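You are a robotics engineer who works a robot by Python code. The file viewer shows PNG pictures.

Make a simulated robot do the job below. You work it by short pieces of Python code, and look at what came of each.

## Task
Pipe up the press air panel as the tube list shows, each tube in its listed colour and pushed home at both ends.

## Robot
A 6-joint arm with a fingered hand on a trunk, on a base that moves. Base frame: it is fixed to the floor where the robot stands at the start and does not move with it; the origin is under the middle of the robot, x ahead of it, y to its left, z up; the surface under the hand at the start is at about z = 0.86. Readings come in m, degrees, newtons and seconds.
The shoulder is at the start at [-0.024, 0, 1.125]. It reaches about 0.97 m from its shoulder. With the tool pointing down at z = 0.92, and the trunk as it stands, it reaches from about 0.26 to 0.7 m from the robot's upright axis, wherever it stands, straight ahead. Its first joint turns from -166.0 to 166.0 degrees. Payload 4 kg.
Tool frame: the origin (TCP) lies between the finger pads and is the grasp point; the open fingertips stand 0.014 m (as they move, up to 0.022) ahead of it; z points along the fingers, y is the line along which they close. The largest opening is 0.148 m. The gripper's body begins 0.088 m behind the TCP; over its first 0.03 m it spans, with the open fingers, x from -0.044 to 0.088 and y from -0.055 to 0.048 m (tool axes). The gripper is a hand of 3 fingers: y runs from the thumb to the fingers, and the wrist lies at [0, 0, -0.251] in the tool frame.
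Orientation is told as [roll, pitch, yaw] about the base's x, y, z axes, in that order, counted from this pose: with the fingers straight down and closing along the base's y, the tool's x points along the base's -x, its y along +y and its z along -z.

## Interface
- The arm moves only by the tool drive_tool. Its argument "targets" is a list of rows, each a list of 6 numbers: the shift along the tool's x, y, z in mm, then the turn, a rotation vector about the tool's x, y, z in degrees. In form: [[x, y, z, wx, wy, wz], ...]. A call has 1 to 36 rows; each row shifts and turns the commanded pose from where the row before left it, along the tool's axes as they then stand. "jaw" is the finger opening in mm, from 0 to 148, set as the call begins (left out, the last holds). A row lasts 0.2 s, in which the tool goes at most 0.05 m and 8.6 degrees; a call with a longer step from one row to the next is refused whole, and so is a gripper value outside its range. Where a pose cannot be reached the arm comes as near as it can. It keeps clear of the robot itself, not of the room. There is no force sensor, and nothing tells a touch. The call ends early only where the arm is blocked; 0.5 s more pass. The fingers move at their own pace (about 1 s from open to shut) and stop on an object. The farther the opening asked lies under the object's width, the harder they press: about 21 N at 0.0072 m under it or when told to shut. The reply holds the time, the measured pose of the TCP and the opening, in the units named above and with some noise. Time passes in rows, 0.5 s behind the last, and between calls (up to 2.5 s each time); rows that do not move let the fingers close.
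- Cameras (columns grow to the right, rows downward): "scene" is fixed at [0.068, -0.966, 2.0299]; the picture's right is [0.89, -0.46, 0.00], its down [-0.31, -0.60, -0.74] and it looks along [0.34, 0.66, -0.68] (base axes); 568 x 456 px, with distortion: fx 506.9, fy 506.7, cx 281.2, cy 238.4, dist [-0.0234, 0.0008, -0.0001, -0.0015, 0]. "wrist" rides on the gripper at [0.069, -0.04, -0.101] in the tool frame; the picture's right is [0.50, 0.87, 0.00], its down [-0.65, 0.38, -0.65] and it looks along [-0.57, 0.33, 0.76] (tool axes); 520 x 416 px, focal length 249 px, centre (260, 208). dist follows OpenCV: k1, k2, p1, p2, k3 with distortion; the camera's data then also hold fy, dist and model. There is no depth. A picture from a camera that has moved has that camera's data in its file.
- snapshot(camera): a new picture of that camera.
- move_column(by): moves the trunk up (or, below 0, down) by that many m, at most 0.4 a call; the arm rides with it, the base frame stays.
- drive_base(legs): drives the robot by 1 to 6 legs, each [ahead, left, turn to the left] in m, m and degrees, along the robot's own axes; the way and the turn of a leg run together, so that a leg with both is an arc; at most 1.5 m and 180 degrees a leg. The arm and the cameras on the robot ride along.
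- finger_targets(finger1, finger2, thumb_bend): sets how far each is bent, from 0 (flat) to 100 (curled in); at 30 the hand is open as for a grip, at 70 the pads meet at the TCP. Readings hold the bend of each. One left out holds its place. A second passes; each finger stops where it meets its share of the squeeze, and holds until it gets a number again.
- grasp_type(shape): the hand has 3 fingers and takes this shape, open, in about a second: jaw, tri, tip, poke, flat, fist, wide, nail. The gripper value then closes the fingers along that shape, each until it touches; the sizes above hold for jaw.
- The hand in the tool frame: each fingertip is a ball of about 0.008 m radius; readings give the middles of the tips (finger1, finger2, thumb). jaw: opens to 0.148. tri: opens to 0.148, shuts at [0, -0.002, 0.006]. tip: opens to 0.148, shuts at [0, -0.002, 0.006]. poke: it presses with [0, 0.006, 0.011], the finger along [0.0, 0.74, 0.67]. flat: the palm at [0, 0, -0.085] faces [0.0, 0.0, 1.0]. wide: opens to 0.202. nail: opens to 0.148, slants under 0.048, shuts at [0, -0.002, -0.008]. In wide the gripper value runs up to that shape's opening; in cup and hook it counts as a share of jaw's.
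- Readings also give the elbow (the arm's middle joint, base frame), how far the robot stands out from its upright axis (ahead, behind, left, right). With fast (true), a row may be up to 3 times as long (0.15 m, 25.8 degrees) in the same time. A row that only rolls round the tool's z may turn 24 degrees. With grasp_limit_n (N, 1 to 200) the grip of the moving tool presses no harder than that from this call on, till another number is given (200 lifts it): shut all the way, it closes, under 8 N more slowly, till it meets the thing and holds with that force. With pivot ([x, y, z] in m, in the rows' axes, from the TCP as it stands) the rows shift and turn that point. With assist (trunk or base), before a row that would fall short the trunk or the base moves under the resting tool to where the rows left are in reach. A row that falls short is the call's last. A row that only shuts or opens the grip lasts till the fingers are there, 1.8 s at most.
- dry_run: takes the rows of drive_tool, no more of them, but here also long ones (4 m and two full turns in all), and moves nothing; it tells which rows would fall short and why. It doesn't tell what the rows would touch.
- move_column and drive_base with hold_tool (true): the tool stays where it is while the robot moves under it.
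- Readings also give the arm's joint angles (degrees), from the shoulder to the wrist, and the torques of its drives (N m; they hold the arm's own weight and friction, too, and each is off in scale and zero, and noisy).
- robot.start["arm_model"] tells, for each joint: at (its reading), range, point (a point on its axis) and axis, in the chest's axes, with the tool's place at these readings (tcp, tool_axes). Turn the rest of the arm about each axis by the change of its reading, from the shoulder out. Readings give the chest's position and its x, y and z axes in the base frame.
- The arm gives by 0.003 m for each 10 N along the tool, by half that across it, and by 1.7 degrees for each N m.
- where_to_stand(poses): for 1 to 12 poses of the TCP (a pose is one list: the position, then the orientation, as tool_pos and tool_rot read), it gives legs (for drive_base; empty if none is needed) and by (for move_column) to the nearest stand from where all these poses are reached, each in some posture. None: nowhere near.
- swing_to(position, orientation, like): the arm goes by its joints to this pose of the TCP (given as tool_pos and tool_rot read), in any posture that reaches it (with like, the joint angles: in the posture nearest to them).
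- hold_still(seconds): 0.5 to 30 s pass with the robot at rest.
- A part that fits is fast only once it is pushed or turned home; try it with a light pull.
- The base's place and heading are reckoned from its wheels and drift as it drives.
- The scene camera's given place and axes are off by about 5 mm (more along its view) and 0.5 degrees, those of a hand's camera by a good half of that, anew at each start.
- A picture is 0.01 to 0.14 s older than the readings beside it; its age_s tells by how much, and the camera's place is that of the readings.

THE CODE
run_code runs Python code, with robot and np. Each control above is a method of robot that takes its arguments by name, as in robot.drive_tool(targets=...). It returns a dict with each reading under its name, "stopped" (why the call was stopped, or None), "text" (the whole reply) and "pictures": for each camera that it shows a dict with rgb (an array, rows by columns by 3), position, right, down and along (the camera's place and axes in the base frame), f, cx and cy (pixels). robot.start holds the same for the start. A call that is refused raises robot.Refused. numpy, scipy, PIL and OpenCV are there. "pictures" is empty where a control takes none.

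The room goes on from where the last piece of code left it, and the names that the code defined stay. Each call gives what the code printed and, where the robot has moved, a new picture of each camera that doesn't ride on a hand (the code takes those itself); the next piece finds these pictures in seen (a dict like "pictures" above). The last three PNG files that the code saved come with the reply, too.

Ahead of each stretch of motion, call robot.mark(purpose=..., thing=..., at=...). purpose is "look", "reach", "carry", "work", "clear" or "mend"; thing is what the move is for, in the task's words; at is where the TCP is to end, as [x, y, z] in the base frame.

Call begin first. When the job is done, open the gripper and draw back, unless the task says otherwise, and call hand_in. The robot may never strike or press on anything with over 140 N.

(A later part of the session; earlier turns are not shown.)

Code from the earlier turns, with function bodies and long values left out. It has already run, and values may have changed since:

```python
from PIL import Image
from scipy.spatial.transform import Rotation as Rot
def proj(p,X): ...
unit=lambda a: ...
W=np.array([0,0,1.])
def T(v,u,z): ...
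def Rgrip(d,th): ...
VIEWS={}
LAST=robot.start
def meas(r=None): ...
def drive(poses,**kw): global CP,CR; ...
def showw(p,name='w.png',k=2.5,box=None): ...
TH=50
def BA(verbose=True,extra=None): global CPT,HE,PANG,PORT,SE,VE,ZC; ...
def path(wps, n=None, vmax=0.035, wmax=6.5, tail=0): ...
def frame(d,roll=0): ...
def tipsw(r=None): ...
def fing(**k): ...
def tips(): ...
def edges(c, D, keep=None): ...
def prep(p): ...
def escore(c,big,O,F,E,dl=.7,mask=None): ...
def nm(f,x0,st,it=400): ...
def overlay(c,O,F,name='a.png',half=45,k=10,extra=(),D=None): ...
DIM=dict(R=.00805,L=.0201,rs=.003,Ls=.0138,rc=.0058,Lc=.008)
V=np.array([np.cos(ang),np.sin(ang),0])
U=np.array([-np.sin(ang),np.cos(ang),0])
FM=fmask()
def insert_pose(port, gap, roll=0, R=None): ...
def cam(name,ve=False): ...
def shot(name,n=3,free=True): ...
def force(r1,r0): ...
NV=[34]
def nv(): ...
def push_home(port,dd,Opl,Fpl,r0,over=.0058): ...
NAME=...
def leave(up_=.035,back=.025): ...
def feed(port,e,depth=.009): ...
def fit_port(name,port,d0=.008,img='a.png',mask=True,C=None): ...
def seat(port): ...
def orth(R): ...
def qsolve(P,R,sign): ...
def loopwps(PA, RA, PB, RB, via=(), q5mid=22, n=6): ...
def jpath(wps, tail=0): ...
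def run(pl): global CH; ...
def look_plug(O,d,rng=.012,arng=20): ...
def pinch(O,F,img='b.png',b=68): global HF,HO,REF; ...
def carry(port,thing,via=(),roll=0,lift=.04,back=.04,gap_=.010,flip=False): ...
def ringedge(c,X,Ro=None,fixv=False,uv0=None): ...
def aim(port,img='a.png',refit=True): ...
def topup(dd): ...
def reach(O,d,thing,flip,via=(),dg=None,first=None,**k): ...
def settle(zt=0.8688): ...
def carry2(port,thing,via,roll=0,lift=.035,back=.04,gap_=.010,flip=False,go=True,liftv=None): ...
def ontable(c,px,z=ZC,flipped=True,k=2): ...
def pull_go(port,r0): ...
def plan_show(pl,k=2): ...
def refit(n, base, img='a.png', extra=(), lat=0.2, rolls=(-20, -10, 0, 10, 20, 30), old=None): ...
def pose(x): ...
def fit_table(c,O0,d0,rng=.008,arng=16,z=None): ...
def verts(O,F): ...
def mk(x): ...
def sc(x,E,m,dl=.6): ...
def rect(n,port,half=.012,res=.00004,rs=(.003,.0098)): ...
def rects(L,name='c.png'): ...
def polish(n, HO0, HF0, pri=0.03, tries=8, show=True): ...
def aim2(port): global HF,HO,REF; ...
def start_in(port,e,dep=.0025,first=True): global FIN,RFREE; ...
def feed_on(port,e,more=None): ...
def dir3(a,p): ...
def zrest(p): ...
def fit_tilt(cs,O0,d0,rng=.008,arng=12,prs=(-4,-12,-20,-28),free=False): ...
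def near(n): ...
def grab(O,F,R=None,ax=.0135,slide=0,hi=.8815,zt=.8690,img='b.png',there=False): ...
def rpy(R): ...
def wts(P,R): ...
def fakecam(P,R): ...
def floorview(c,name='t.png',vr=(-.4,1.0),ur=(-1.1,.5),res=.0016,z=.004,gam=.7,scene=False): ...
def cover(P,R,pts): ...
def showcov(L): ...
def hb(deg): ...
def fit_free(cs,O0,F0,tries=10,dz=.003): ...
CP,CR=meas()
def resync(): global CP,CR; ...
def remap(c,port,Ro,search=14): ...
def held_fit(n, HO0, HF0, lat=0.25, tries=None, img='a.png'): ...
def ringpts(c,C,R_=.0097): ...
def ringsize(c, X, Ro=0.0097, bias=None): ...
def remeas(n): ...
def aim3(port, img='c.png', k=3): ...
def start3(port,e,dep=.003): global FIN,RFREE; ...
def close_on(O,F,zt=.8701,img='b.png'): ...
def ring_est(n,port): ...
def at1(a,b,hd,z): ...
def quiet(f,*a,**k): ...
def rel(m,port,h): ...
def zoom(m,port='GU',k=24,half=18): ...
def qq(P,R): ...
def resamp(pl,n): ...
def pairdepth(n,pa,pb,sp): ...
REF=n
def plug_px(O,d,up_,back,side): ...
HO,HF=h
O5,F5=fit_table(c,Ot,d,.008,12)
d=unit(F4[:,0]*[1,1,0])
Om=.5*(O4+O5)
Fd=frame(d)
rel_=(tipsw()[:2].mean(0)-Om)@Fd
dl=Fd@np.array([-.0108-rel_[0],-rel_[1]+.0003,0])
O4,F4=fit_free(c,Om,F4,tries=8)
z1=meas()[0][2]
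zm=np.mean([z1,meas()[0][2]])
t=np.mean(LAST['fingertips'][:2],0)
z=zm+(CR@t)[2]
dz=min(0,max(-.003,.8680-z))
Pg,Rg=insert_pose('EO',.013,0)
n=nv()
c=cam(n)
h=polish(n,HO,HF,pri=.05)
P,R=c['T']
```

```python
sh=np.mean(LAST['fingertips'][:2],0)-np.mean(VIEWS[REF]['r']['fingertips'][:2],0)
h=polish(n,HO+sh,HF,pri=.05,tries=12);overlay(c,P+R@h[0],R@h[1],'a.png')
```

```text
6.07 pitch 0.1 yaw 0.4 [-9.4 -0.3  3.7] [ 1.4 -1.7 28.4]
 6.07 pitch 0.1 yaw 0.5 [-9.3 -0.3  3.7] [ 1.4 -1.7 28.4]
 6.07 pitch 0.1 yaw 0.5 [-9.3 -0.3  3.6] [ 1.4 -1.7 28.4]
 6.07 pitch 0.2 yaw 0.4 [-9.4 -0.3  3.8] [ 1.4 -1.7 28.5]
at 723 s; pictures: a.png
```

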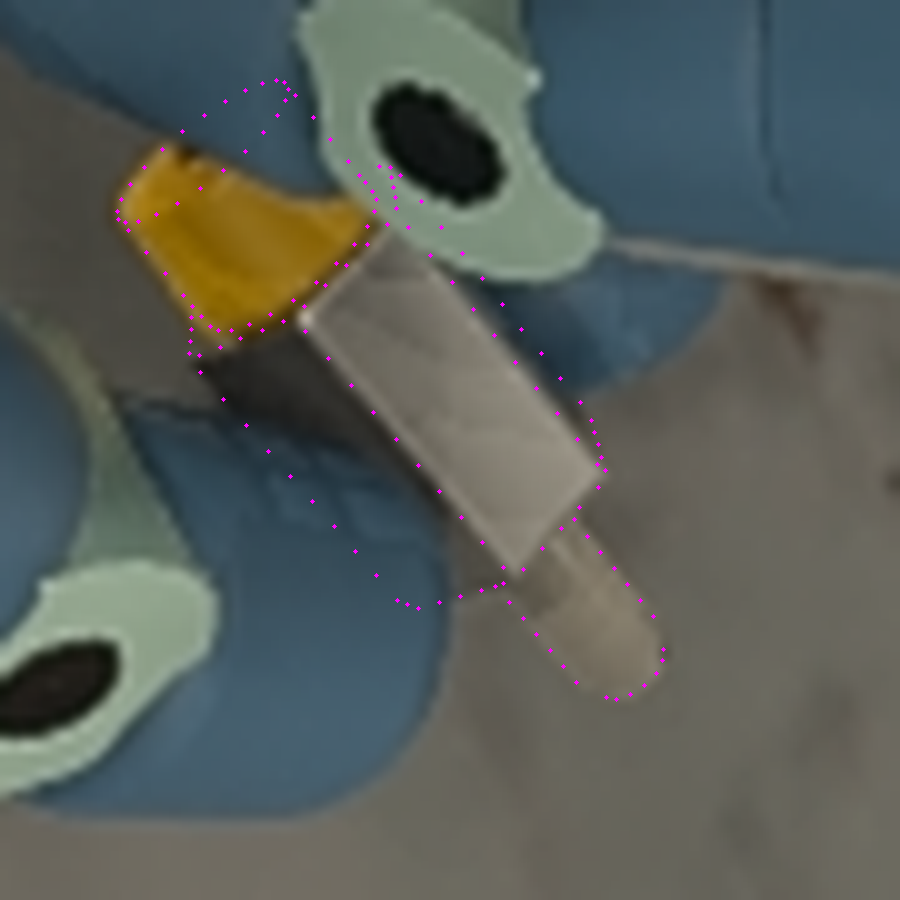

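```python
def scan(n,HO0,HF0,ds=(-6,-4.5,-3,-1.5,0,1.5,3)):
    c=cam(n);P,R=c['T'];big=prep(c);O0,F0=P+R@HO0,R@HF0;t=np.array(c['r']['fingertips']);mid=P+R@(t[0]+t[1])/2;Fn=R@Rgrip([1,0,0],TH).T
    los=unit(O0-.008*F0[:,0]-c['position']);B=frame(los);res=[]
    for s_ in ds:
        def pose(x):
            F=F0@Rot.from_rotvec(x[2:]).as_matrix();return O0-.008*F0[:,0]+los*s_*.001+B[:,1:]@x[:2]+.008*F[:,0],F
        def mk(x):
            O,F=pose(x);E=edges((c['position']-O)@F,DIM);uv=np.round(proj(c,O+E[0]@F.T)).astype(int);return E,(1.-FM[uv[:,1],uv[:,0]])
        best=[];rs=np.random.RandomState(0)
        for i in range(3):
            x=rs.randn(5)*([.0002]*2+[.04,.03,.03])*(i>0)
            for it in range(2):E,m=mk(x);x,s=nm(lambda y:escore(c,big,*pose(y),E,.6,m),x,[.0003]*2+[.03,.015,.015],400)
            best.append((s,x))
        s,x=max(best,key=lambda t:t[0]);O,F=pose(x);a=Fn.T@F[:,0];res.append((s,R.T@(O-P),R.T@F))
        print('%5.1f: %.2f pitch %.1f yaw %.1f'%(s_,s,np.degrees(a[2]),np.degrees(a[1])),np.round((mid-O)@(Fn@frame(a))*1000,1))
    return res
scan(n,*h);print();scan(REF,HO,HF,(-3,-1.5,0,1.5,3,4.5));
```

```text
-6.0: 5.75 pitch -4.7 yaw 2.0 [-6.9  2.4 -1.2]
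 -4.5: 5.86 pitch -2.8 yaw 1.3 [-7.6  1.8 -0. ]
 -3.0: 6.02 pitch -1.8 yaw 0.9 [-8.2  1.1  1.1]
 -1.5: 6.10 pitch -1.0 yaw 0.7 [-8.8  0.4  2.3]
  0.0: 6.07 pitch -0.0 yaw 0.5 [-9.3 -0.3  3.6]
  1.5: 6.04 pitch 0.8 yaw 0.4 [-9.9 -0.9  4.8]
  3.0: 5.92 pitch -0.1 yaw 1.1 [-10.3  -1.7   6.1]

 -3.0: 6.74 pitch -0.2 yaw 2.2 [-6.9  2.5 -1.2]
 -1.5: 6.88 pitch 0.7 yaw 1.8 [-7.8  1.9 -0.1]
  0.0: 7.09 pitch 1.7 yaw 1.3 [-8.4  1.2  1.1]
  1.5: 7.21 pitch 2.5 yaw 1.0 [-9.   0.5  2.3]
  3.0: 7.18 pitch 3.3 yaw 0.6 [-9.5 -0.2  3.6]
  4.5: 7.07 pitch 4.5 yaw 0.1 [-9.9 -0.9  4.8]
at 723 s; pictures: none, as the robot has not moved
```

```python
HO,HF=quiet(scan,n,*h,ds=(-1.2,))[0][1:];REF=n
PORT['EO']=PORT['EO']-.0012*V-.0005*W
Pg,Rg=insert_pose('EO',.014,-2);print(qq(Pg,Rg))
pl,QQ=jpath([(T(.39,.0,1.05),None,4,1),(T(.425,.10,1.175),None,4,1),(Pg-.07*V+.015*W,Rg,4,1),(Pg,Rg,4.5,1)]);plan_show(pl,2);print(np.round(QQ[::3]))
r=run(pl)
n=nv();shot(n,8,free=False);c=cam(n);tips()
C1,C0=ring_est(n,'EO')
sh=np.mean(LAST['fingertips'][:2],0)-np.mean(VIEWS[REF]['r']['fingertips'][:2],0)
h=polish(n,HO+sh,HF,pri=.05);P,R=c['T'];overlay(c,P+R@h[0],R@h[1],'a.png',extra=[C1])
showw(VIEWS[n],'b.png',2)
```

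```text
[[-35, 11, 99, -58, 26, -115], [-35, 11, 99, 122, -26, 65]]
rows 22 q min [-41. -11.  99. 108. -54.  65.] max [-30.  27. 133. 122. -26. 153.] end [-35.  11.  99. 122. -26.  65.] pitch [43. 47. 49. 46. 42. 39. 39. 39.]
[ 0.396 -0.047  0.938] wrist [0.345 0.129 1.11 ] cam [ 0.317 -0.022  1.037] dir -73 pitch -3
[ 0.394 -0.031  0.976] wrist [0.325 0.13  1.156] cam [ 0.314 -0.02   1.077] dir -67 pitch -6
[ 0.391 -0.011  1.024] wrist [0.297 0.128 1.211] cam [ 0.311 -0.018  1.125] dir -57 pitch -8
[0.396 0.018 1.073] wrist [0.273 0.129 1.261] cam [ 0.316 -0.008  1.17 ] dir -46 pitch -9
[0.409 0.055 1.118] wrist [0.258 0.134 1.303] cam [0.333 0.011 1.212] dir -33 pitch -8
[0.424 0.092 1.164] wrist [0.251 0.139 1.34 ] cam [0.354 0.034 1.255] dir -21 pitch -5
[0.469 0.125 1.19 ] wrist [0.285 0.153 1.358] cam [0.407 0.062 1.283] dir -11 pitch -2
[0.52  0.154 1.207] wrist [0.328 0.166 1.368] cam [0.465 0.089 1.303] dir -3 pitch 0
[0.554 0.163 1.207] wrist [0.36  0.171 1.366] cam [0.5   0.098 1.305] dir -1 pitch 1
[0.578 0.163 1.202] wrist [0.384 0.171 1.361] cam [0.524 0.098 1.3  ] dir -1 pitch 1
[0.596 0.163 1.198] wrist [0.402 0.17  1.357] cam [0.543 0.098 1.296] dir -1 pitch 1
[0.603 0.163 1.197] wrist [0.409 0.17  1.355] cam [0.55  0.098 1.294] dir -1 pitch 1
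[[-30.  27. 126. 108. -54. 153.]
 [-33.  13. 131. 110. -50. 140.]
 [-36.  -1. 133. 112. -45. 124.]
 [-40.  -9. 131. 114. -40. 106.]
 [-40.  -7. 121. 116. -34.  87.]
 [-39.   2. 109. 118. -29.  71.]
 [-36.   7. 103. 121. -27.  68.]
 [-35.  11.  99. 122. -26.  65.]]
t 727.6 stop None tcp [0.6043 0.1602 1.197 ] err mm [ 0.8 -2.5  0.2] deg [-0.3   0.01 -0.11] q [-34.6  10.5  99.5 122.  -26.1  65.2] tq [ -0.77 -16.15  -7.4   -0.34   0.49   0.12] bend [65.0, 64.0, 96.0] op 0.026
tips [[-10.7, 11.8, 9.1], [-11.0, -13.9, 8.5], [-25.6, 0.1, -28.3]] world [[0.6044, 0.1478, 1.1834], [0.6041, 0.1735, 1.1826], [0.5662, 0.1604, 1.1951]]
los [ 0.58  0.41 -0.71] plane [-0.  -0.8  0.9] size [ 3.   1.4 -2.7] free blur 0.09 [ 2.9  1.3 -2.6] 120
 7.84 pitch 0.4 yaw 0.3 [-9.2 -0.6  3.2] [ 1.6 -1.7 28.4]
 7.84 pitch 0.4 yaw 0.3 [-9.3 -0.6  3.2] [ 1.6 -1.7 28.5]
 7.84 pitch 0.7 yaw 0.2 [-9.5 -0.8  3.7] [ 1.5 -2.  28.9]
 7.83 pitch -0.2 yaw 0.5 [-8.9 -0.1  2.5] [ 1.8 -1.4 27.8]
at 728 s; pictures: scene, a.png, b.png
```

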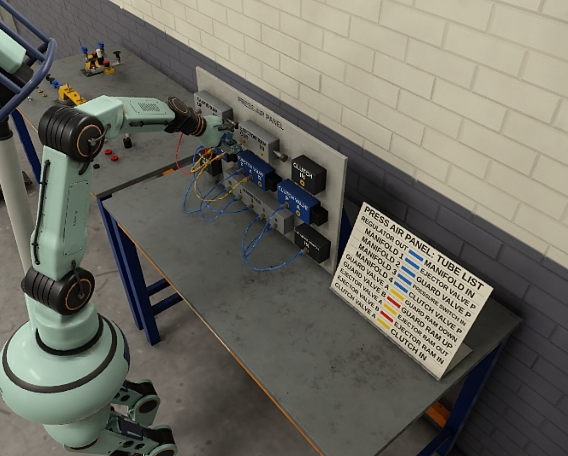

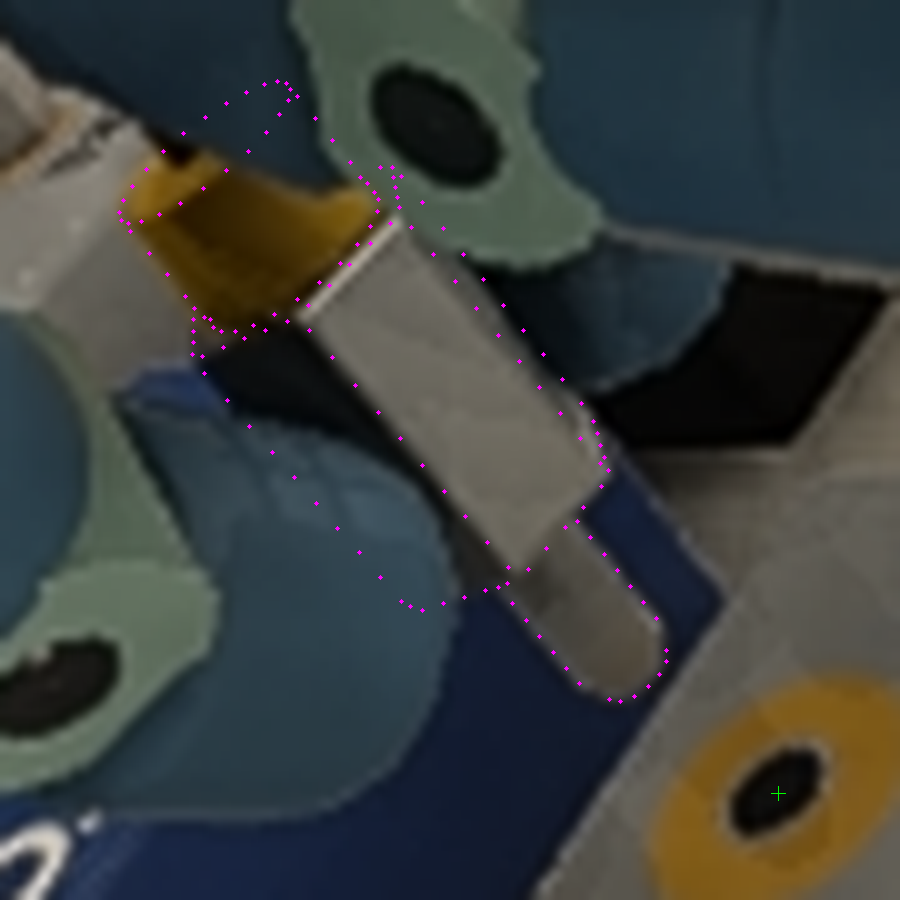

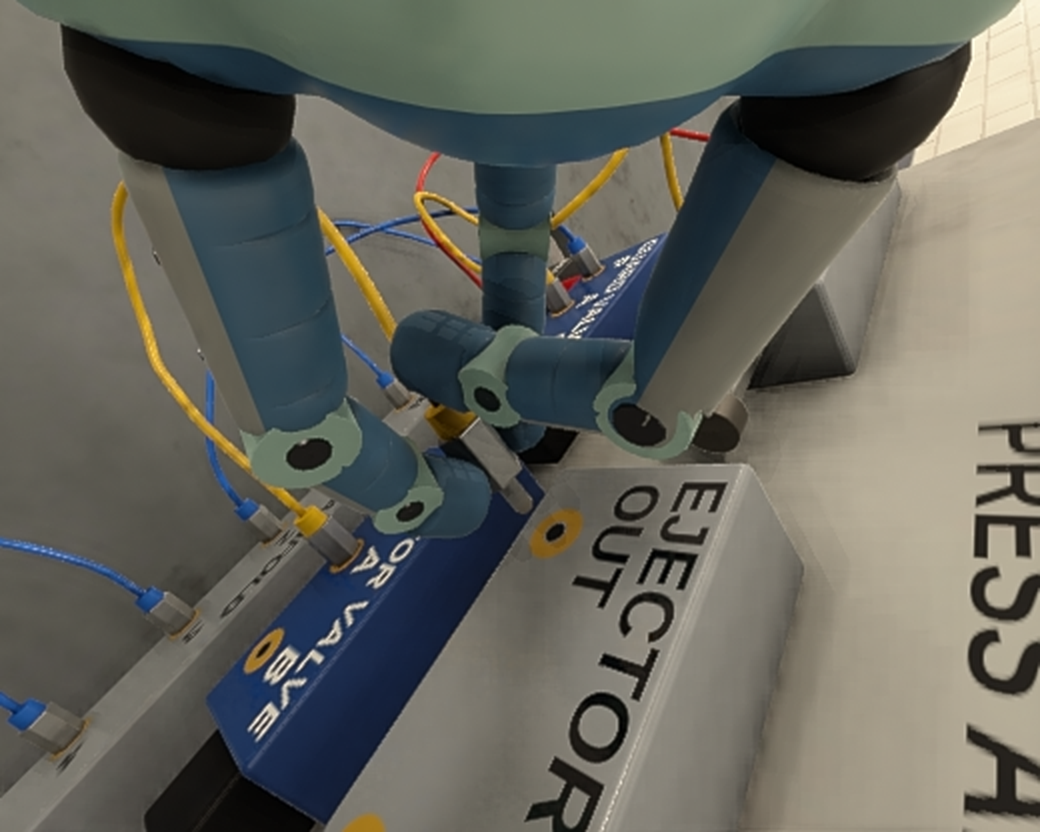

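```python
HO,HF=h;REF=n;r_=unit(C1-c['position']);CW=C1+r_*(.0005/(r_@V));PORT['EO']=CW.copy()
robot.mark(purpose='work',thing='push the tube home in '+NAME['EO'],at=[float(x) for x in CP+.025*V])
e=aim3('EO','c.png');lat=e-(e@V)*V;lat=lat-.0013*U;g=e@V-.003
RFREE=drive([(CP+lat*min(1,k*2)+k*g*V,CR) for k in(.3,.6,.85,1)]);tips()
n=nv();shot(n,6,free=False);h=polish(n,HO,HF,pri=.12);HO,HF=h
ring_est(n,'EO')
e=aim3('EO','a.png');Image.fromarray(zoom(n,'EO',16)).save('b.png')
```

```text
W316 ring moved [-0.  0.  0.] port - tip mm [13.21  1.74  1.21] axis left -0.3 up 1.0
t 728.8 stop None tcp [0.6145 0.1606 1.1985] err mm [ 0.8 -2.5  0.5] deg [-0.3   0.01 -0.11] q [-34.3  11.9  97.1 123.9 -26.4  63. ] tq [ -1.14 -15.99  -8.18  -0.25   0.36   0.03] bend [65.0, 64.0, 95.0] op 0.0261
tips [[-10.7, 11.8, 9.1], [-11.0, -13.9, 8.5], [-25.6, 0.1, -28.3]] world [[0.6146, 0.1483, 1.1849], [0.6143, 0.174, 1.1841], [0.5764, 0.1609, 1.1966]]
 6.83 pitch 0.4 yaw 0.1 [-9.5 -0.8  3.7] [ 1.4 -1.9 28.9]
 6.83 pitch 0.2 yaw 0.1 [-9.4 -0.8  3.6] [ 1.4 -1.9 28.9]
 6.83 pitch 0.4 yaw 0.1 [-9.4 -0.8  3.6] [ 1.4 -1.9 28.8]
 6.83 pitch 0.3 yaw 0.1 [-9.4 -0.7  3.5] [ 1.5 -1.8 28.8]
los [ 0.53  0.41 -0.74] plane [-0.  -0.3 -1.1] size [ 0.9  0.5 -2.5] free blur 0.04 [ 0.5  0.2 -1.9] 111
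W318 ring moved [-0.4 -0.5 -0.6] port - tip mm [ 2.14 -0.16 -0.17] axis left -0.5 up 1.0
at 729 s; pictures: scene, c.png, a.png, b.png
```

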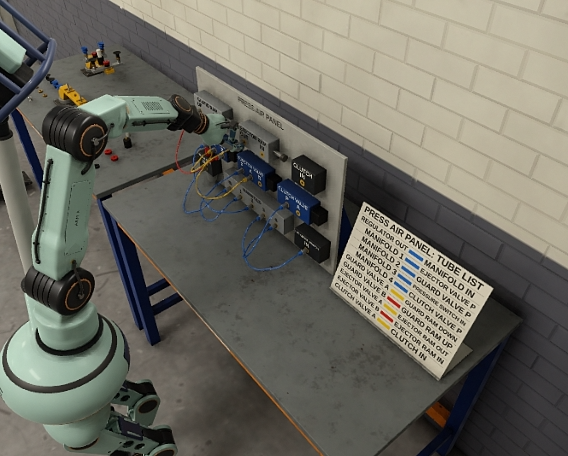

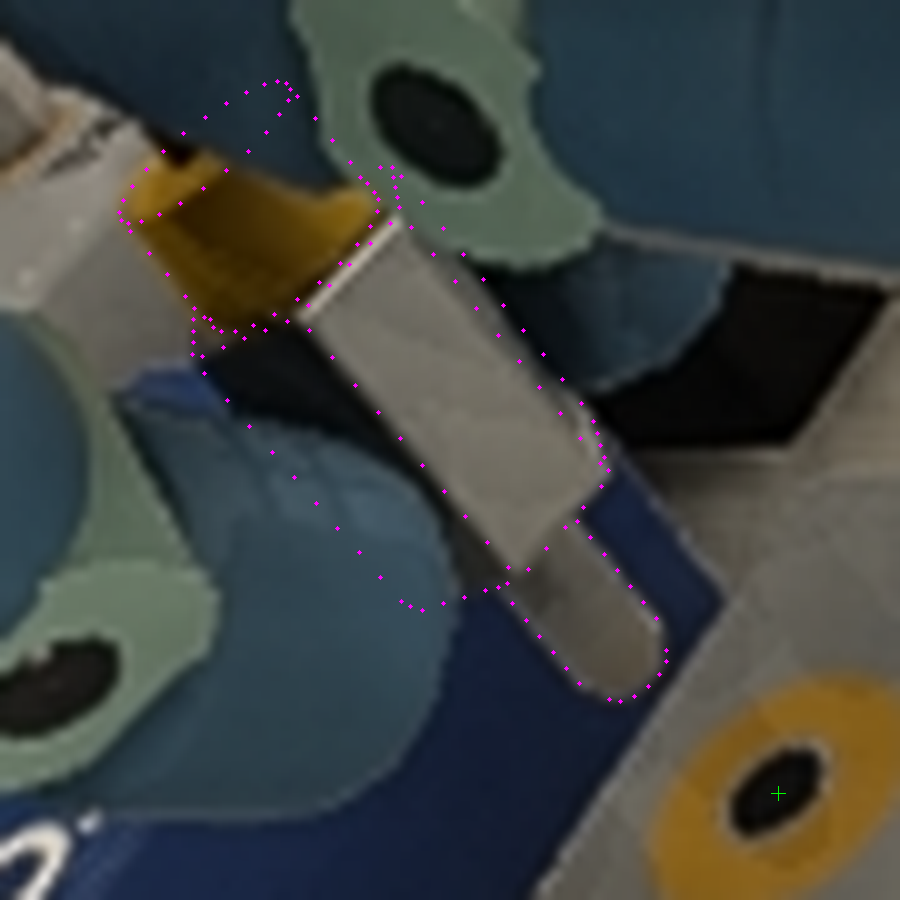

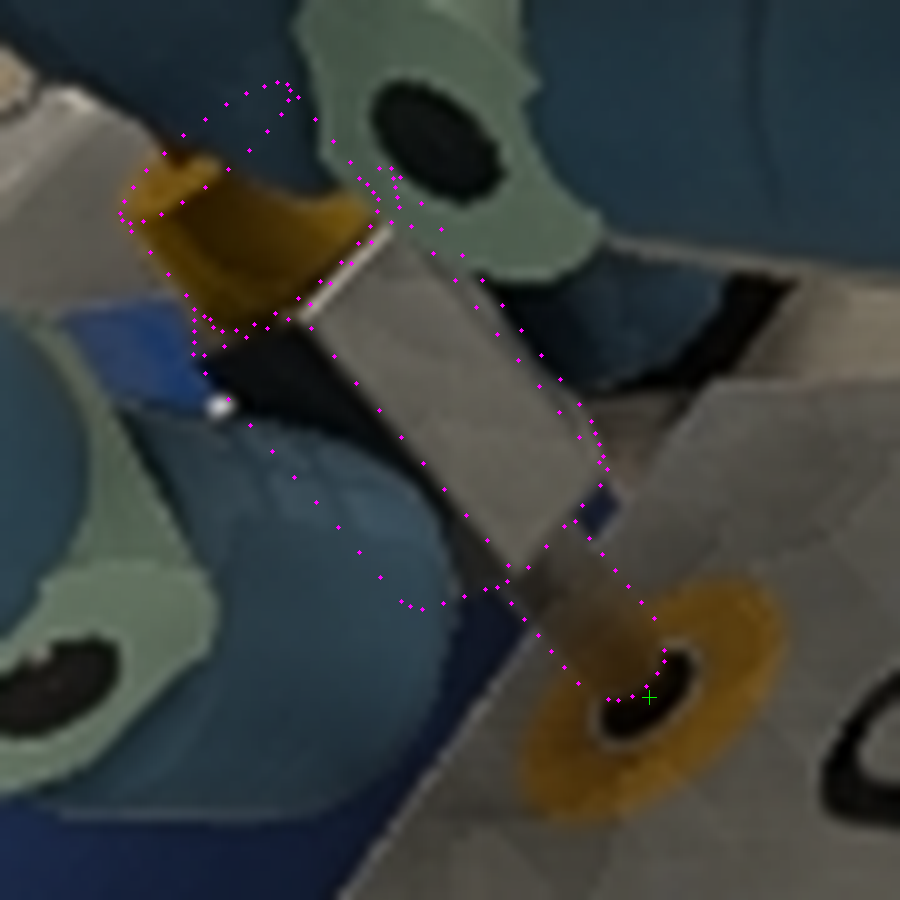

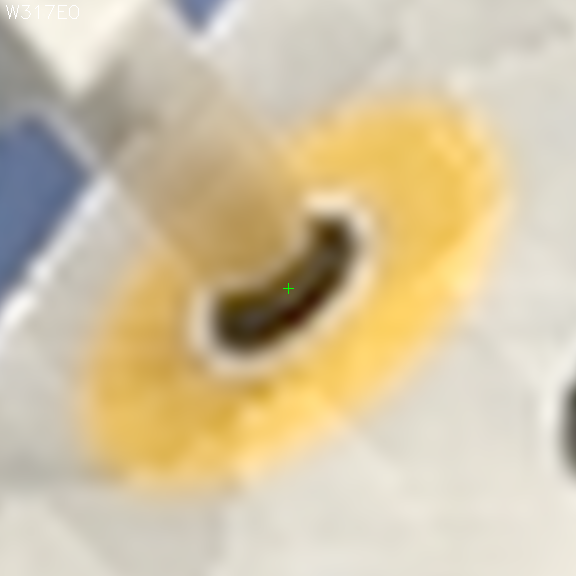

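```python
r=drive([(CP+(-.0003*U+.0002*W)*min(1,2*k)+k*.0048*V,CR) for k in(.3,.65,1)]);print('force',np.round(force(r,RFREE),1));tips()
n=nv();shot(n,5,free=False);h=polish(n,HO,HF,pri=.12)
e=aim3('EO','a.png');Image.fromarray(zoom(n,'EO',16)).save('b.png')
```

```text
t 730.1 stop None tcp [0.6184 0.1612 1.199 ] err mm [-0.  -1.6  0.8] deg [-0.3   0.01 -0.11] q [-34.2  12.3  96.4 124.3 -26.5  62.4] tq [ -0.93 -16.45  -7.66  -0.38   0.47   0.12] bend [65.0, 64.0, 95.0] op 0.0261
force [ 1.   0.  -0.1]
tips [[-10.7, 11.8, 9.1], [-11.0, -13.9, 8.5], [-25.6, 0.1, -28.3]] world [[0.6185, 0.1489, 1.1854], [0.6182, 0.1746, 1.1846], [0.5803, 0.1615, 1.1971]]
 6.41 pitch 0.1 yaw -0.2 [-9.4 -0.7  3.4] [ 1.5 -1.7 28.8]
 6.41 pitch -0.1 yaw -0.1 [-9.3 -0.6  3.3] [ 1.4 -1.6 28.7]
 6.40 pitch -1.0 yaw 0.3 [-9.5 -1.   3.9] [ 0.7 -2.1 29.4]
 6.39 pitch -2.1 yaw 0.3 [-9.6 -0.8  3.6] [ 0.7 -2.  29.4]
W320 ring moved [-0.2 -0.2 -0.2] port - tip mm [-1.22 -0.49 -0.21] axis left -0.5 up 1.1
at 730 s; pictures: scene, a.png, b.png
```

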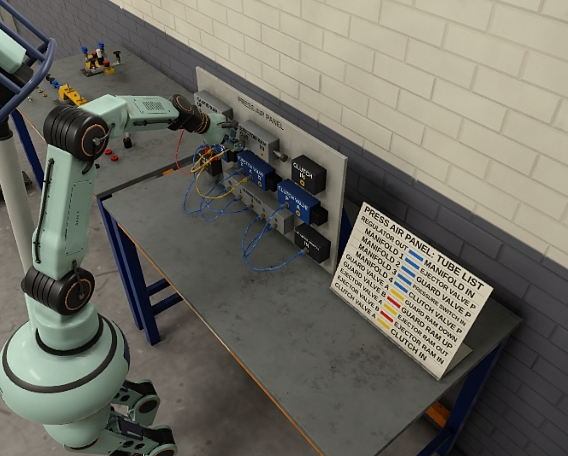

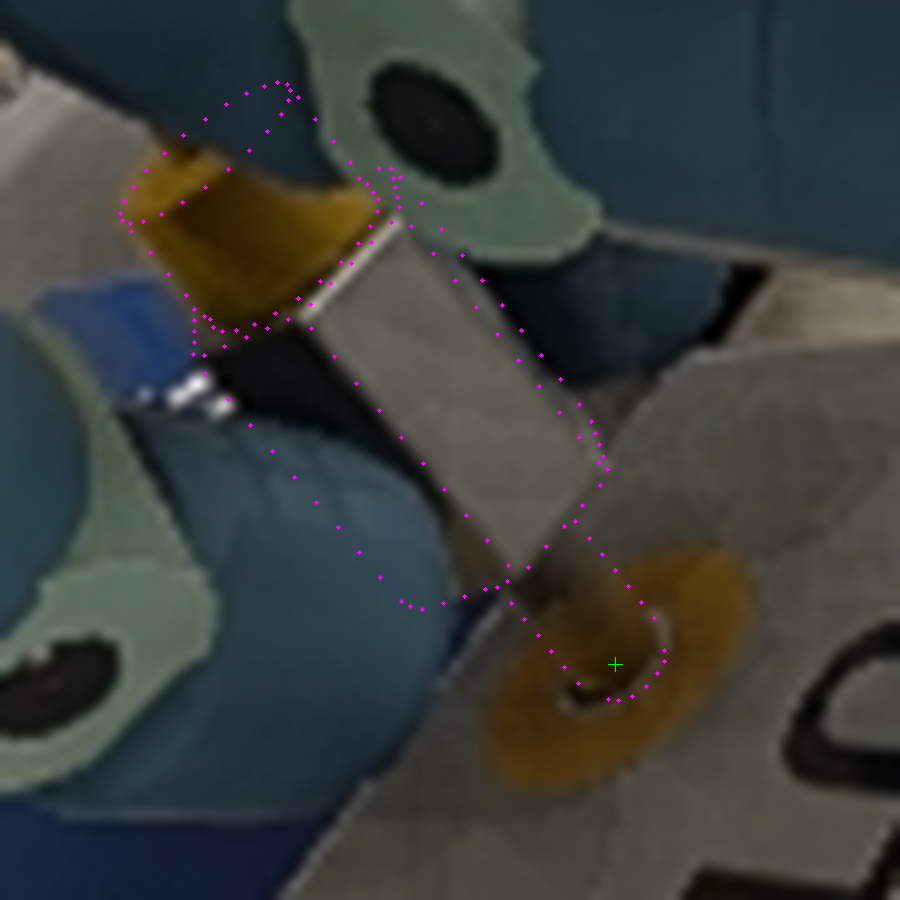

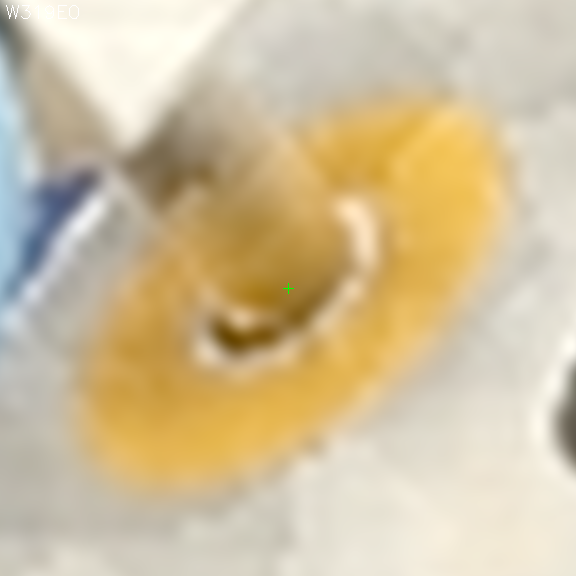

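```python
r=drive([(CP-.0009*U*min(1,2*k)+k*.0035*V,CR) for k in(.3,.65,1)]);f=force(r,RFREE);print('force',np.round(f,1));tips()
n=nv();shot(n,3,free=False);dd=fit_port(n,'EO',img='b.png')[0]
if dd<.0112 and f[0]<5:
    g=dd-.0062;r=drive([(CP+k*g*V,CR) for k in(.35,.7,1)]);print('force',np.round(force(r,RFREE),1));tips()
    n=nv();shot(n,3,free=False);dd=fit_port(n,'EO')[0]
```

```text
t 731.0 stop None tcp [0.6217 0.1614 1.1996] err mm [-0.2 -0.5  1.4] deg [-0.2   0.01 -0.11] q [-33.9  12.7  95.5 125.4 -26.5  61.2] tq [ -0.26 -16.2   -8.55  -0.45   0.66   0.08] bend [64.0, 64.0, 94.0] op 0.0254
force [ 3.8 -0.1 -0.3]
tips [[-12.5, 12.2, 9.4], [-11.0, -14.4, 9.2], [-25.6, 0.1, -28.3]] world [[0.6209, 0.1487, 1.1845], [0.6221, 0.1753, 1.1847], [0.5836, 0.1617, 1.1977]]
W321 shoulder off face 9.9 mm roll,pitch,yaw [-19.5  -0.6  -1.1] score 6.85 pinch in plug [-9.5 -1.1  4.6] ring-map [-0.   0.2 -1.5]
t 731.9 stop None tcp [0.6236 0.1615 1.2001] err mm [-2.1 -0.4  1.9] deg [-0.3   0.11 -0.01] q [-33.7  13.1  95.1 125.8 -26.5  60.6] tq [  0.44 -15.86  -8.75  -0.59   0.78   0.06] bend [64.0, 63.0, 96.0] op 0.0253
force [ 6.5 -0.4 -0.9]
tips [[-12.5, 12.2, 9.4], [-11.0, -14.4, 9.2], [-25.6, 0.1, -28.3]] world [[0.6228, 0.1487, 1.185], [0.6239, 0.1754, 1.1852], [0.5855, 0.1618, 1.1982]]
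W322 shoulder off face 9.2 mm roll,pitch,yaw [-19.9  -0.5   1. ] score 7.12 pinch in plug [-8.  -0.8  4.2] ring-map [-0.   0.8 -0.6]
at 732 s; pictures: scene, b.png, a.png
```

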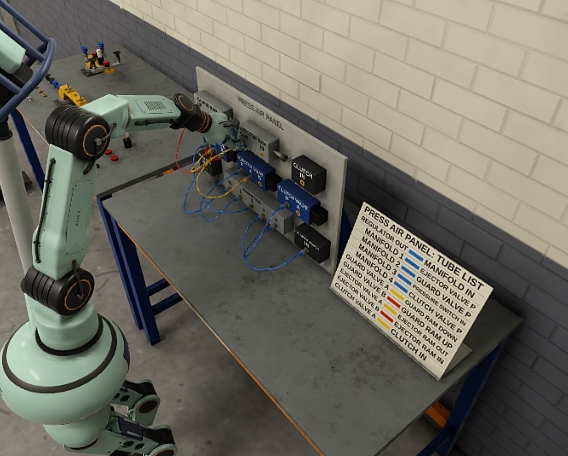

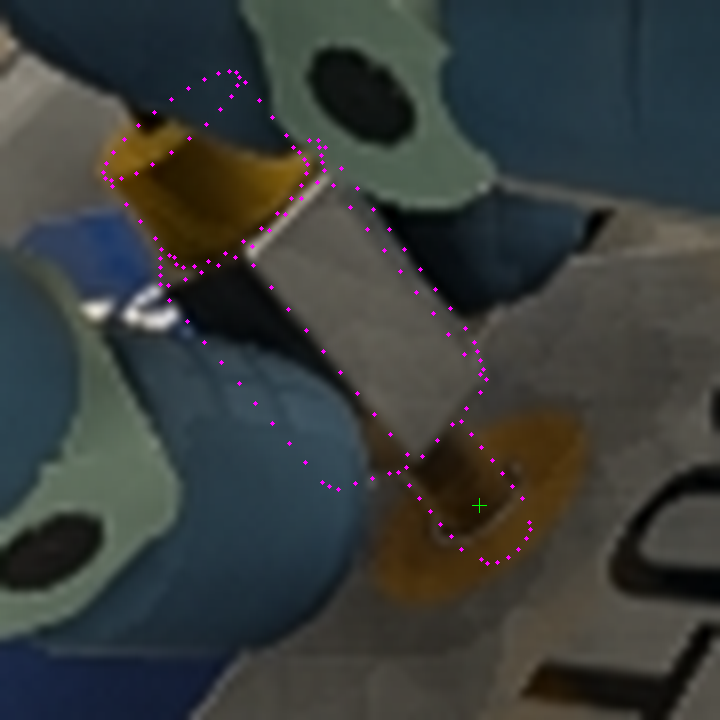

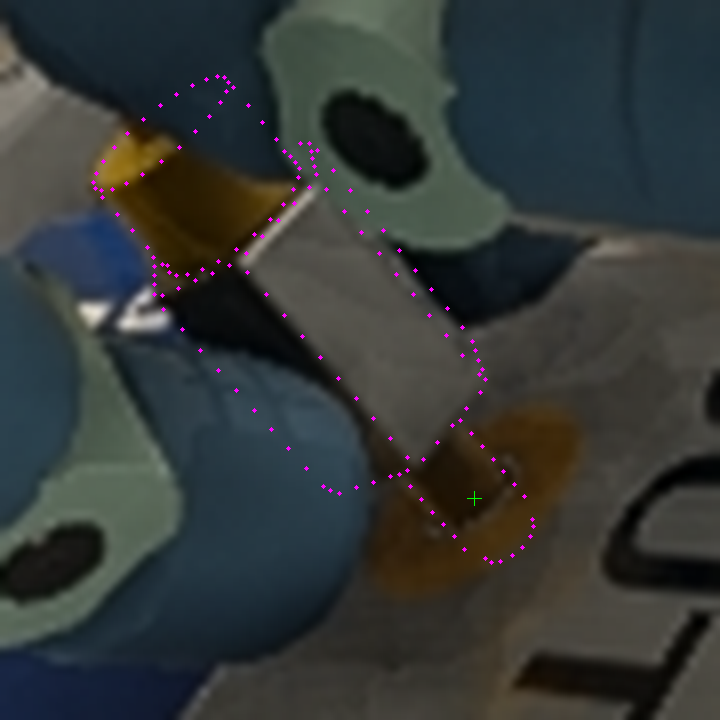

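```python
r=drive([(CP+k*(-.0018*W-.0007*U+.0005*V),CR) for k in(.5,1)]);print('force',np.round(force(r,RFREE),1));tips()
n=nv();shot(n,4,free=False);dd=fit_port(n,'EO')[0]
```

```text
t 732.6 stop None tcp [0.6259 0.1603 1.1981] err mm [-0.3 -0.9  1.7] deg [-0.3   0.01 -0.01] q [-33.6  13.3  95.  125.7 -26.3  60.7] tq [  0.16 -15.68  -8.28  -0.59   0.44   0.13] bend [64.0, 63.0, 96.0] op 0.0254
force [ 4.3 -1.  -0.7]
tips [[-12.5, 12.2, 9.4], [-11.0, -14.4, 9.2], [-25.6, 0.1, -28.3]] world [[0.6251, 0.1475, 1.183], [0.6262, 0.1741, 1.1832], [0.5878, 0.1606, 1.1962]]
W323 shoulder off face 7.3 mm roll,pitch,yaw [-21.5  -2.6   2.5] score 7.56 pinch in plug [-7.7 -0.2  3.1] ring-map [-0.  -0.4 -0.4]
at 733 s; pictures: scene, a.png
```

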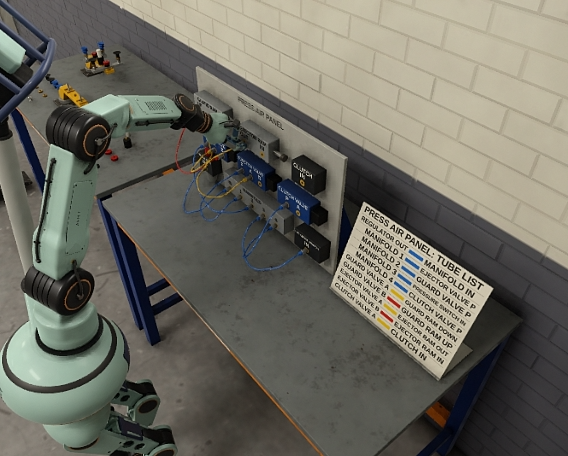

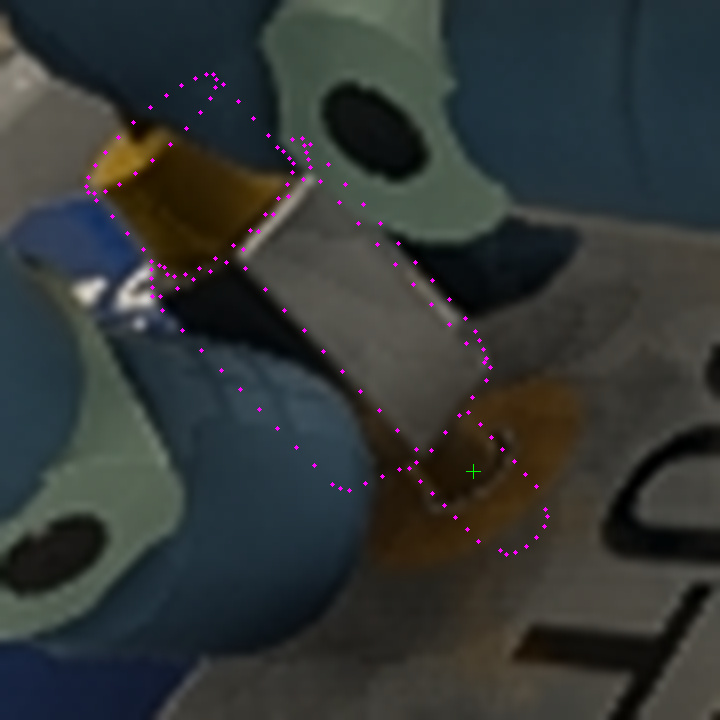

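```python
S=seat('EO');showw(VIEWS['W%d'%NV[0]],'c.png',2)
```

```text
t 733.8 stop None tcp [0.6268 0.1597 1.1965] err mm [ 0.6 -1.5  0.1] deg [-0.3   0.01 -0.11] q [-33.5  13.4  94.9 125.5 -26.2  60.9] tq [ -0.89 -16.52  -7.8   -0.28   0.45   0.08] bend [62.0, 62.0, 94.0] op 0.0264
tips [[-11.8, 18.3, 5.5], [-12.1, -19.3, 6.5], [-25.6, 0.1, -28.3]] world [[0.6234, 0.141, 1.1846], [0.6244, 0.1785, 1.1823], [0.5887, 0.16, 1.1946]]
W324 shoulder off face 7.7 mm roll,pitch,yaw [-18.4  -2.9   2.4] score 5.78 pinch in plug [-9.2 -2.2  5.5] ring-map [-0.   1.1 -2.4]
to fork [-32.7   2.8 -10.9]
t 734.8 stop None tcp [0.5928 0.1631 1.1851] err mm [-0.6 -0.9 -0.4] deg [-0.31 -0.09 -0.2 ] q [-35.5   9.7 102.6 116.9 -25.6  71.2] tq [ -1.22 -14.69  -7.75  -0.25   0.34   0.11] bend [62.0, 62.0, 96.0] op 0.0263
t 736.0 stop None tcp [0.5928 0.1633 1.1848] err mm [-0.6 -0.7 -0.7] deg [-0.4   0.11 -0.11] q [-35.5   9.8 102.6 117.1 -25.7  71. ] tq [ -0.92 -15.04  -8.04  -0.32   0.34   0.06] bend [68.0, 68.0, 98.0] op 0.0261
tips [[-5.3, 8.9, 7.0], [-4.6, -9.0, 7.1], [-25.6, 0.1, -28.3]] world [[0.5947, 0.1541, 1.1766], [0.5955, 0.172, 1.1764], [0.5547, 0.1636, 1.1829]]
W325 shoulder off face 7.1 mm roll,pitch,yaw [-19.8  -1.6   1. ] score 6.82 pinch in plug [-38.3   1.9  -3.2] ring-map [-0.   0.2  0.2]
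t 737.9 stop None tcp [0.6042 0.1629 1.1843] err mm [-5.4 -1.1 -1.2] deg [-0.3   0.21 -0.01] q [-34.7  11.6  99.7 119.9 -25.7  67.6] tq [  0.25 -19.12 -12.84  -1.4    1.49   0.1 ] bend [70.0, 69.0, 98.0] op 0.0282
push 16.2 mm, force [10.   0.2  6.2]
tips [[-5.4, 7.2, 5.9], [-3.7, -8.6, 7.0], [-25.3, -0.5, -31.9]] world [[0.6053, 0.1554, 1.1767], [0.6074, 0.1712, 1.1767], [0.5635, 0.1639, 1.185]]
W326 shoulder off face 6.7 mm roll,pitch,yaw [24.7  5.7 -4.3] score 6.01 pinch in plug [-26.7  -1.8  -5.7] ring-map [-0.   0.3 -1.8]
NOT HOME
at 738 s; pictures: scene, b.png, t.png, c.png
```

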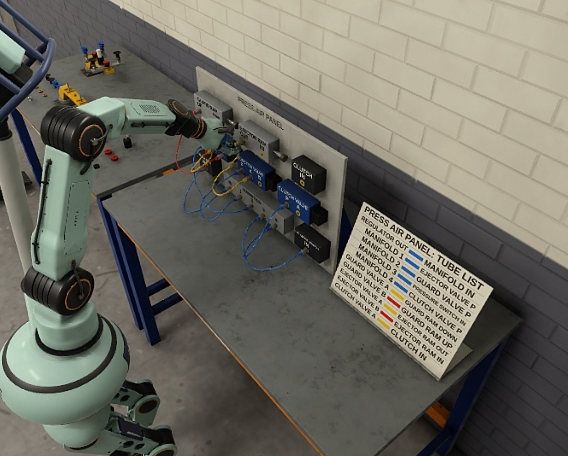

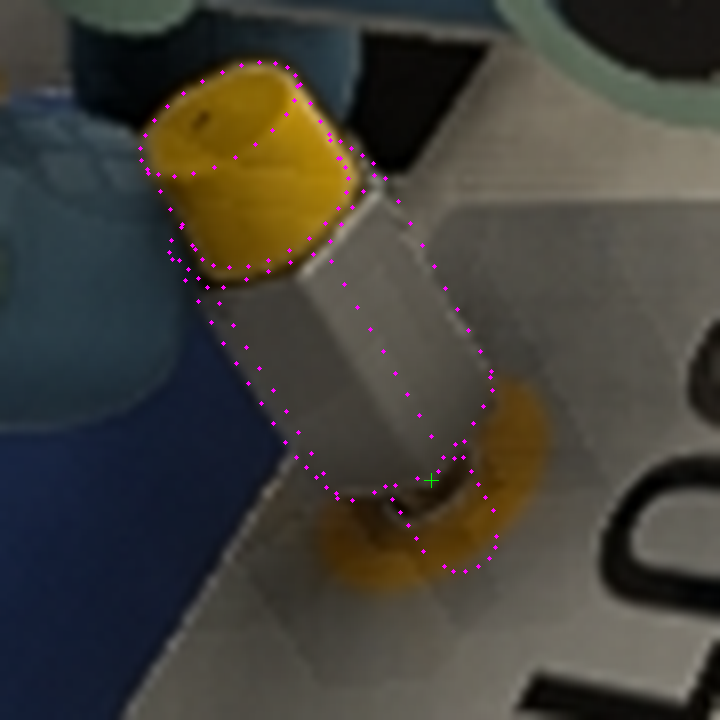

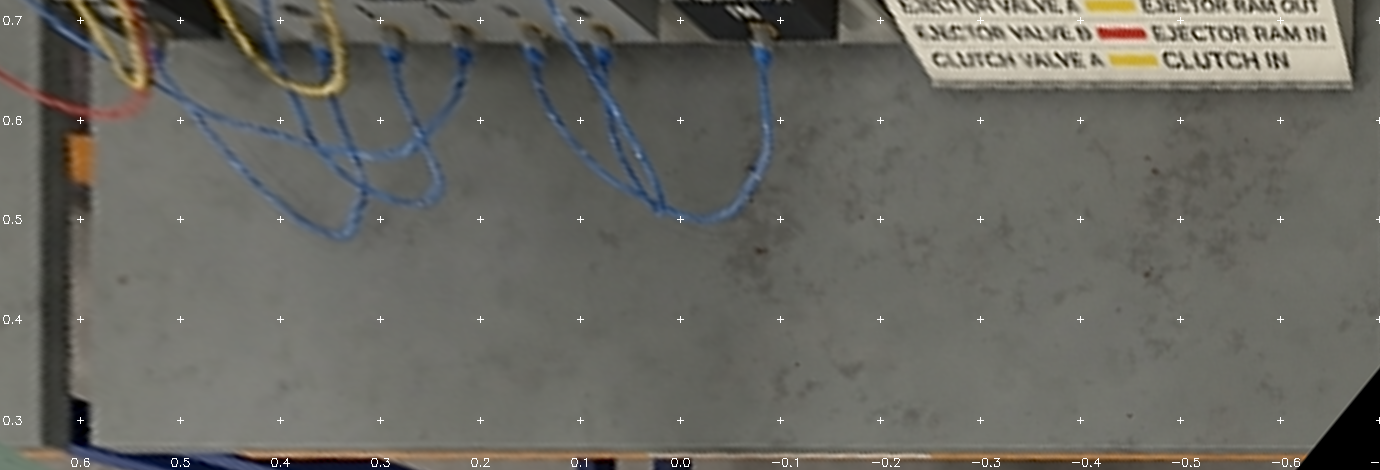

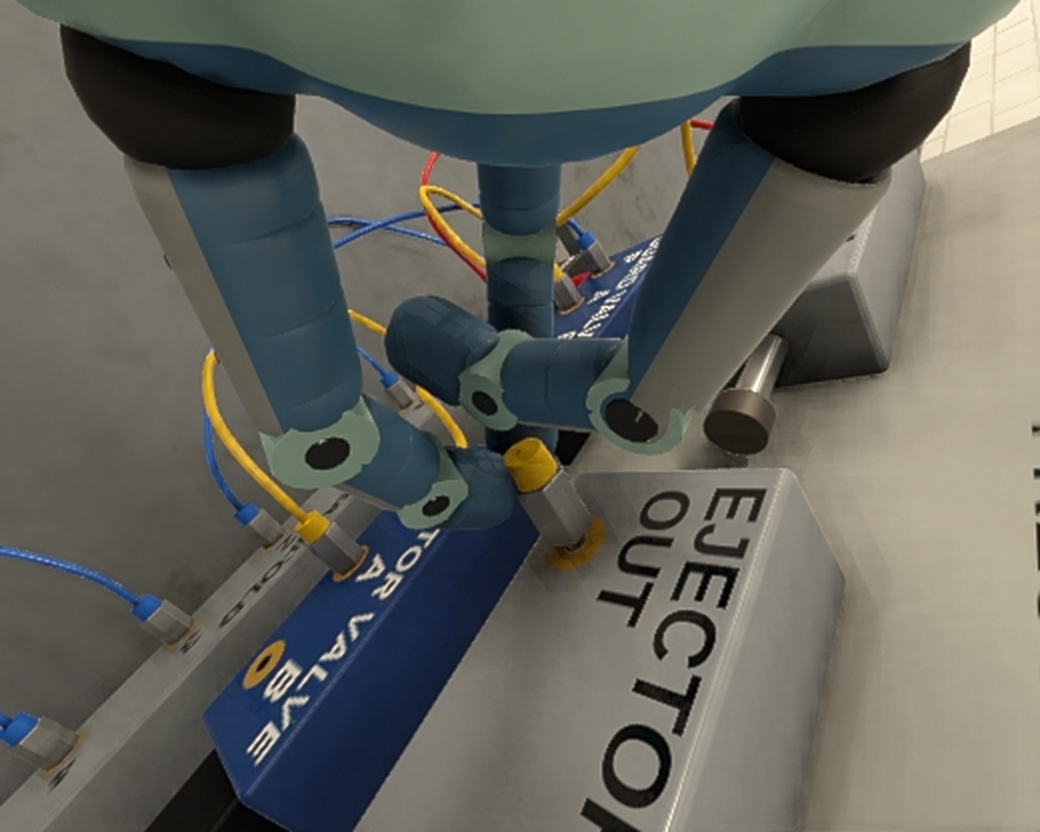

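```python
Pf=CP-.0162*V-.0018*U+.0038*W
robot.mark(purpose='mend',thing='yellow tube at EJECTOR RAM OUT: set the fork again',at=[float(x) for x in Pf])
r=drive([(CP-.003*V-.0005*W,CR),(CP-.0055*V-.001*W,CR)]);print(np.round(force(r,RFREE),1))
fing(finger1=63.5,finger2=63.5)
r=drive(path([(CP-.007*V,CR,1),(Pf,CR,1.6)]));r0=r;tips()
n=nv();shot(n,5);showw(VIEWS[n],'a.png',2);dd,Opl,Fpl=fit_port(n,'EO',img='b.png',mask=False)
```

```text
t 738.7 stop None tcp [0.6038 0.1633 1.1824] err mm [-0.3 -0.7 -2.1] deg [-0.4   0.21 -0.21] q [-34.9  11.4 100.4 118.9 -25.6  68.9] tq [ -1.33 -18.04 -11.71  -0.98   1.36   0.07] bend [70.0, 70.0, 98.0] op 0.03
[6.6 1.6 3.7]
t 739.8 stop None tcp [0.6044 0.1632 1.1848] err mm [ 0.2 -0.8  0.3] deg [-0.3   0.01 -0.11] q [-34.9  11.4 100.1 118.8 -25.6  68.8] tq [ -0.89 -15.92  -7.78  -0.28   0.3    0.1 ] bend [63.0, 63.0, 95.0] op 0.0276
tips [[-9.8, 19.2, 6.5], [-10.2, -16.9, 5.6], [-25.1, 0.7, -28.9]] world [[0.603, 0.1436, 1.1739], [0.6025, 0.1797, 1.1727], [0.5661, 0.1629, 1.1836]]
t 741.0 stop None tcp [0.5935 0.1619 1.1893] err mm [ 0.  -0.4 -0. ] deg [-0.3   0.01 -0.11] q [-35.3   9.5 102.1 118.5 -25.8  69.3] tq [ -0.94 -14.87  -7.62  -0.2    0.26   0.02] bend [63.0, 63.0, 95.0] op 0.0264
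tips [[-9.8, 19.2, 6.5], [-10.2, -16.9, 5.6], [-25.6, 0.2, -27.8]] world [[0.5921, 0.1422, 1.1784], [0.5916, 0.1783, 1.1772], [0.5558, 0.162, 1.187]]
W327 shoulder off face 8.1 mm roll,pitch,yaw [-18.1   0.8  -1.3] score 6.98 pinch in plug [-40.4  -3.3  -3.4] ring-map [-0.   0.1 -0.4]
at 741 s; pictures: scene, a.png, b.png
```

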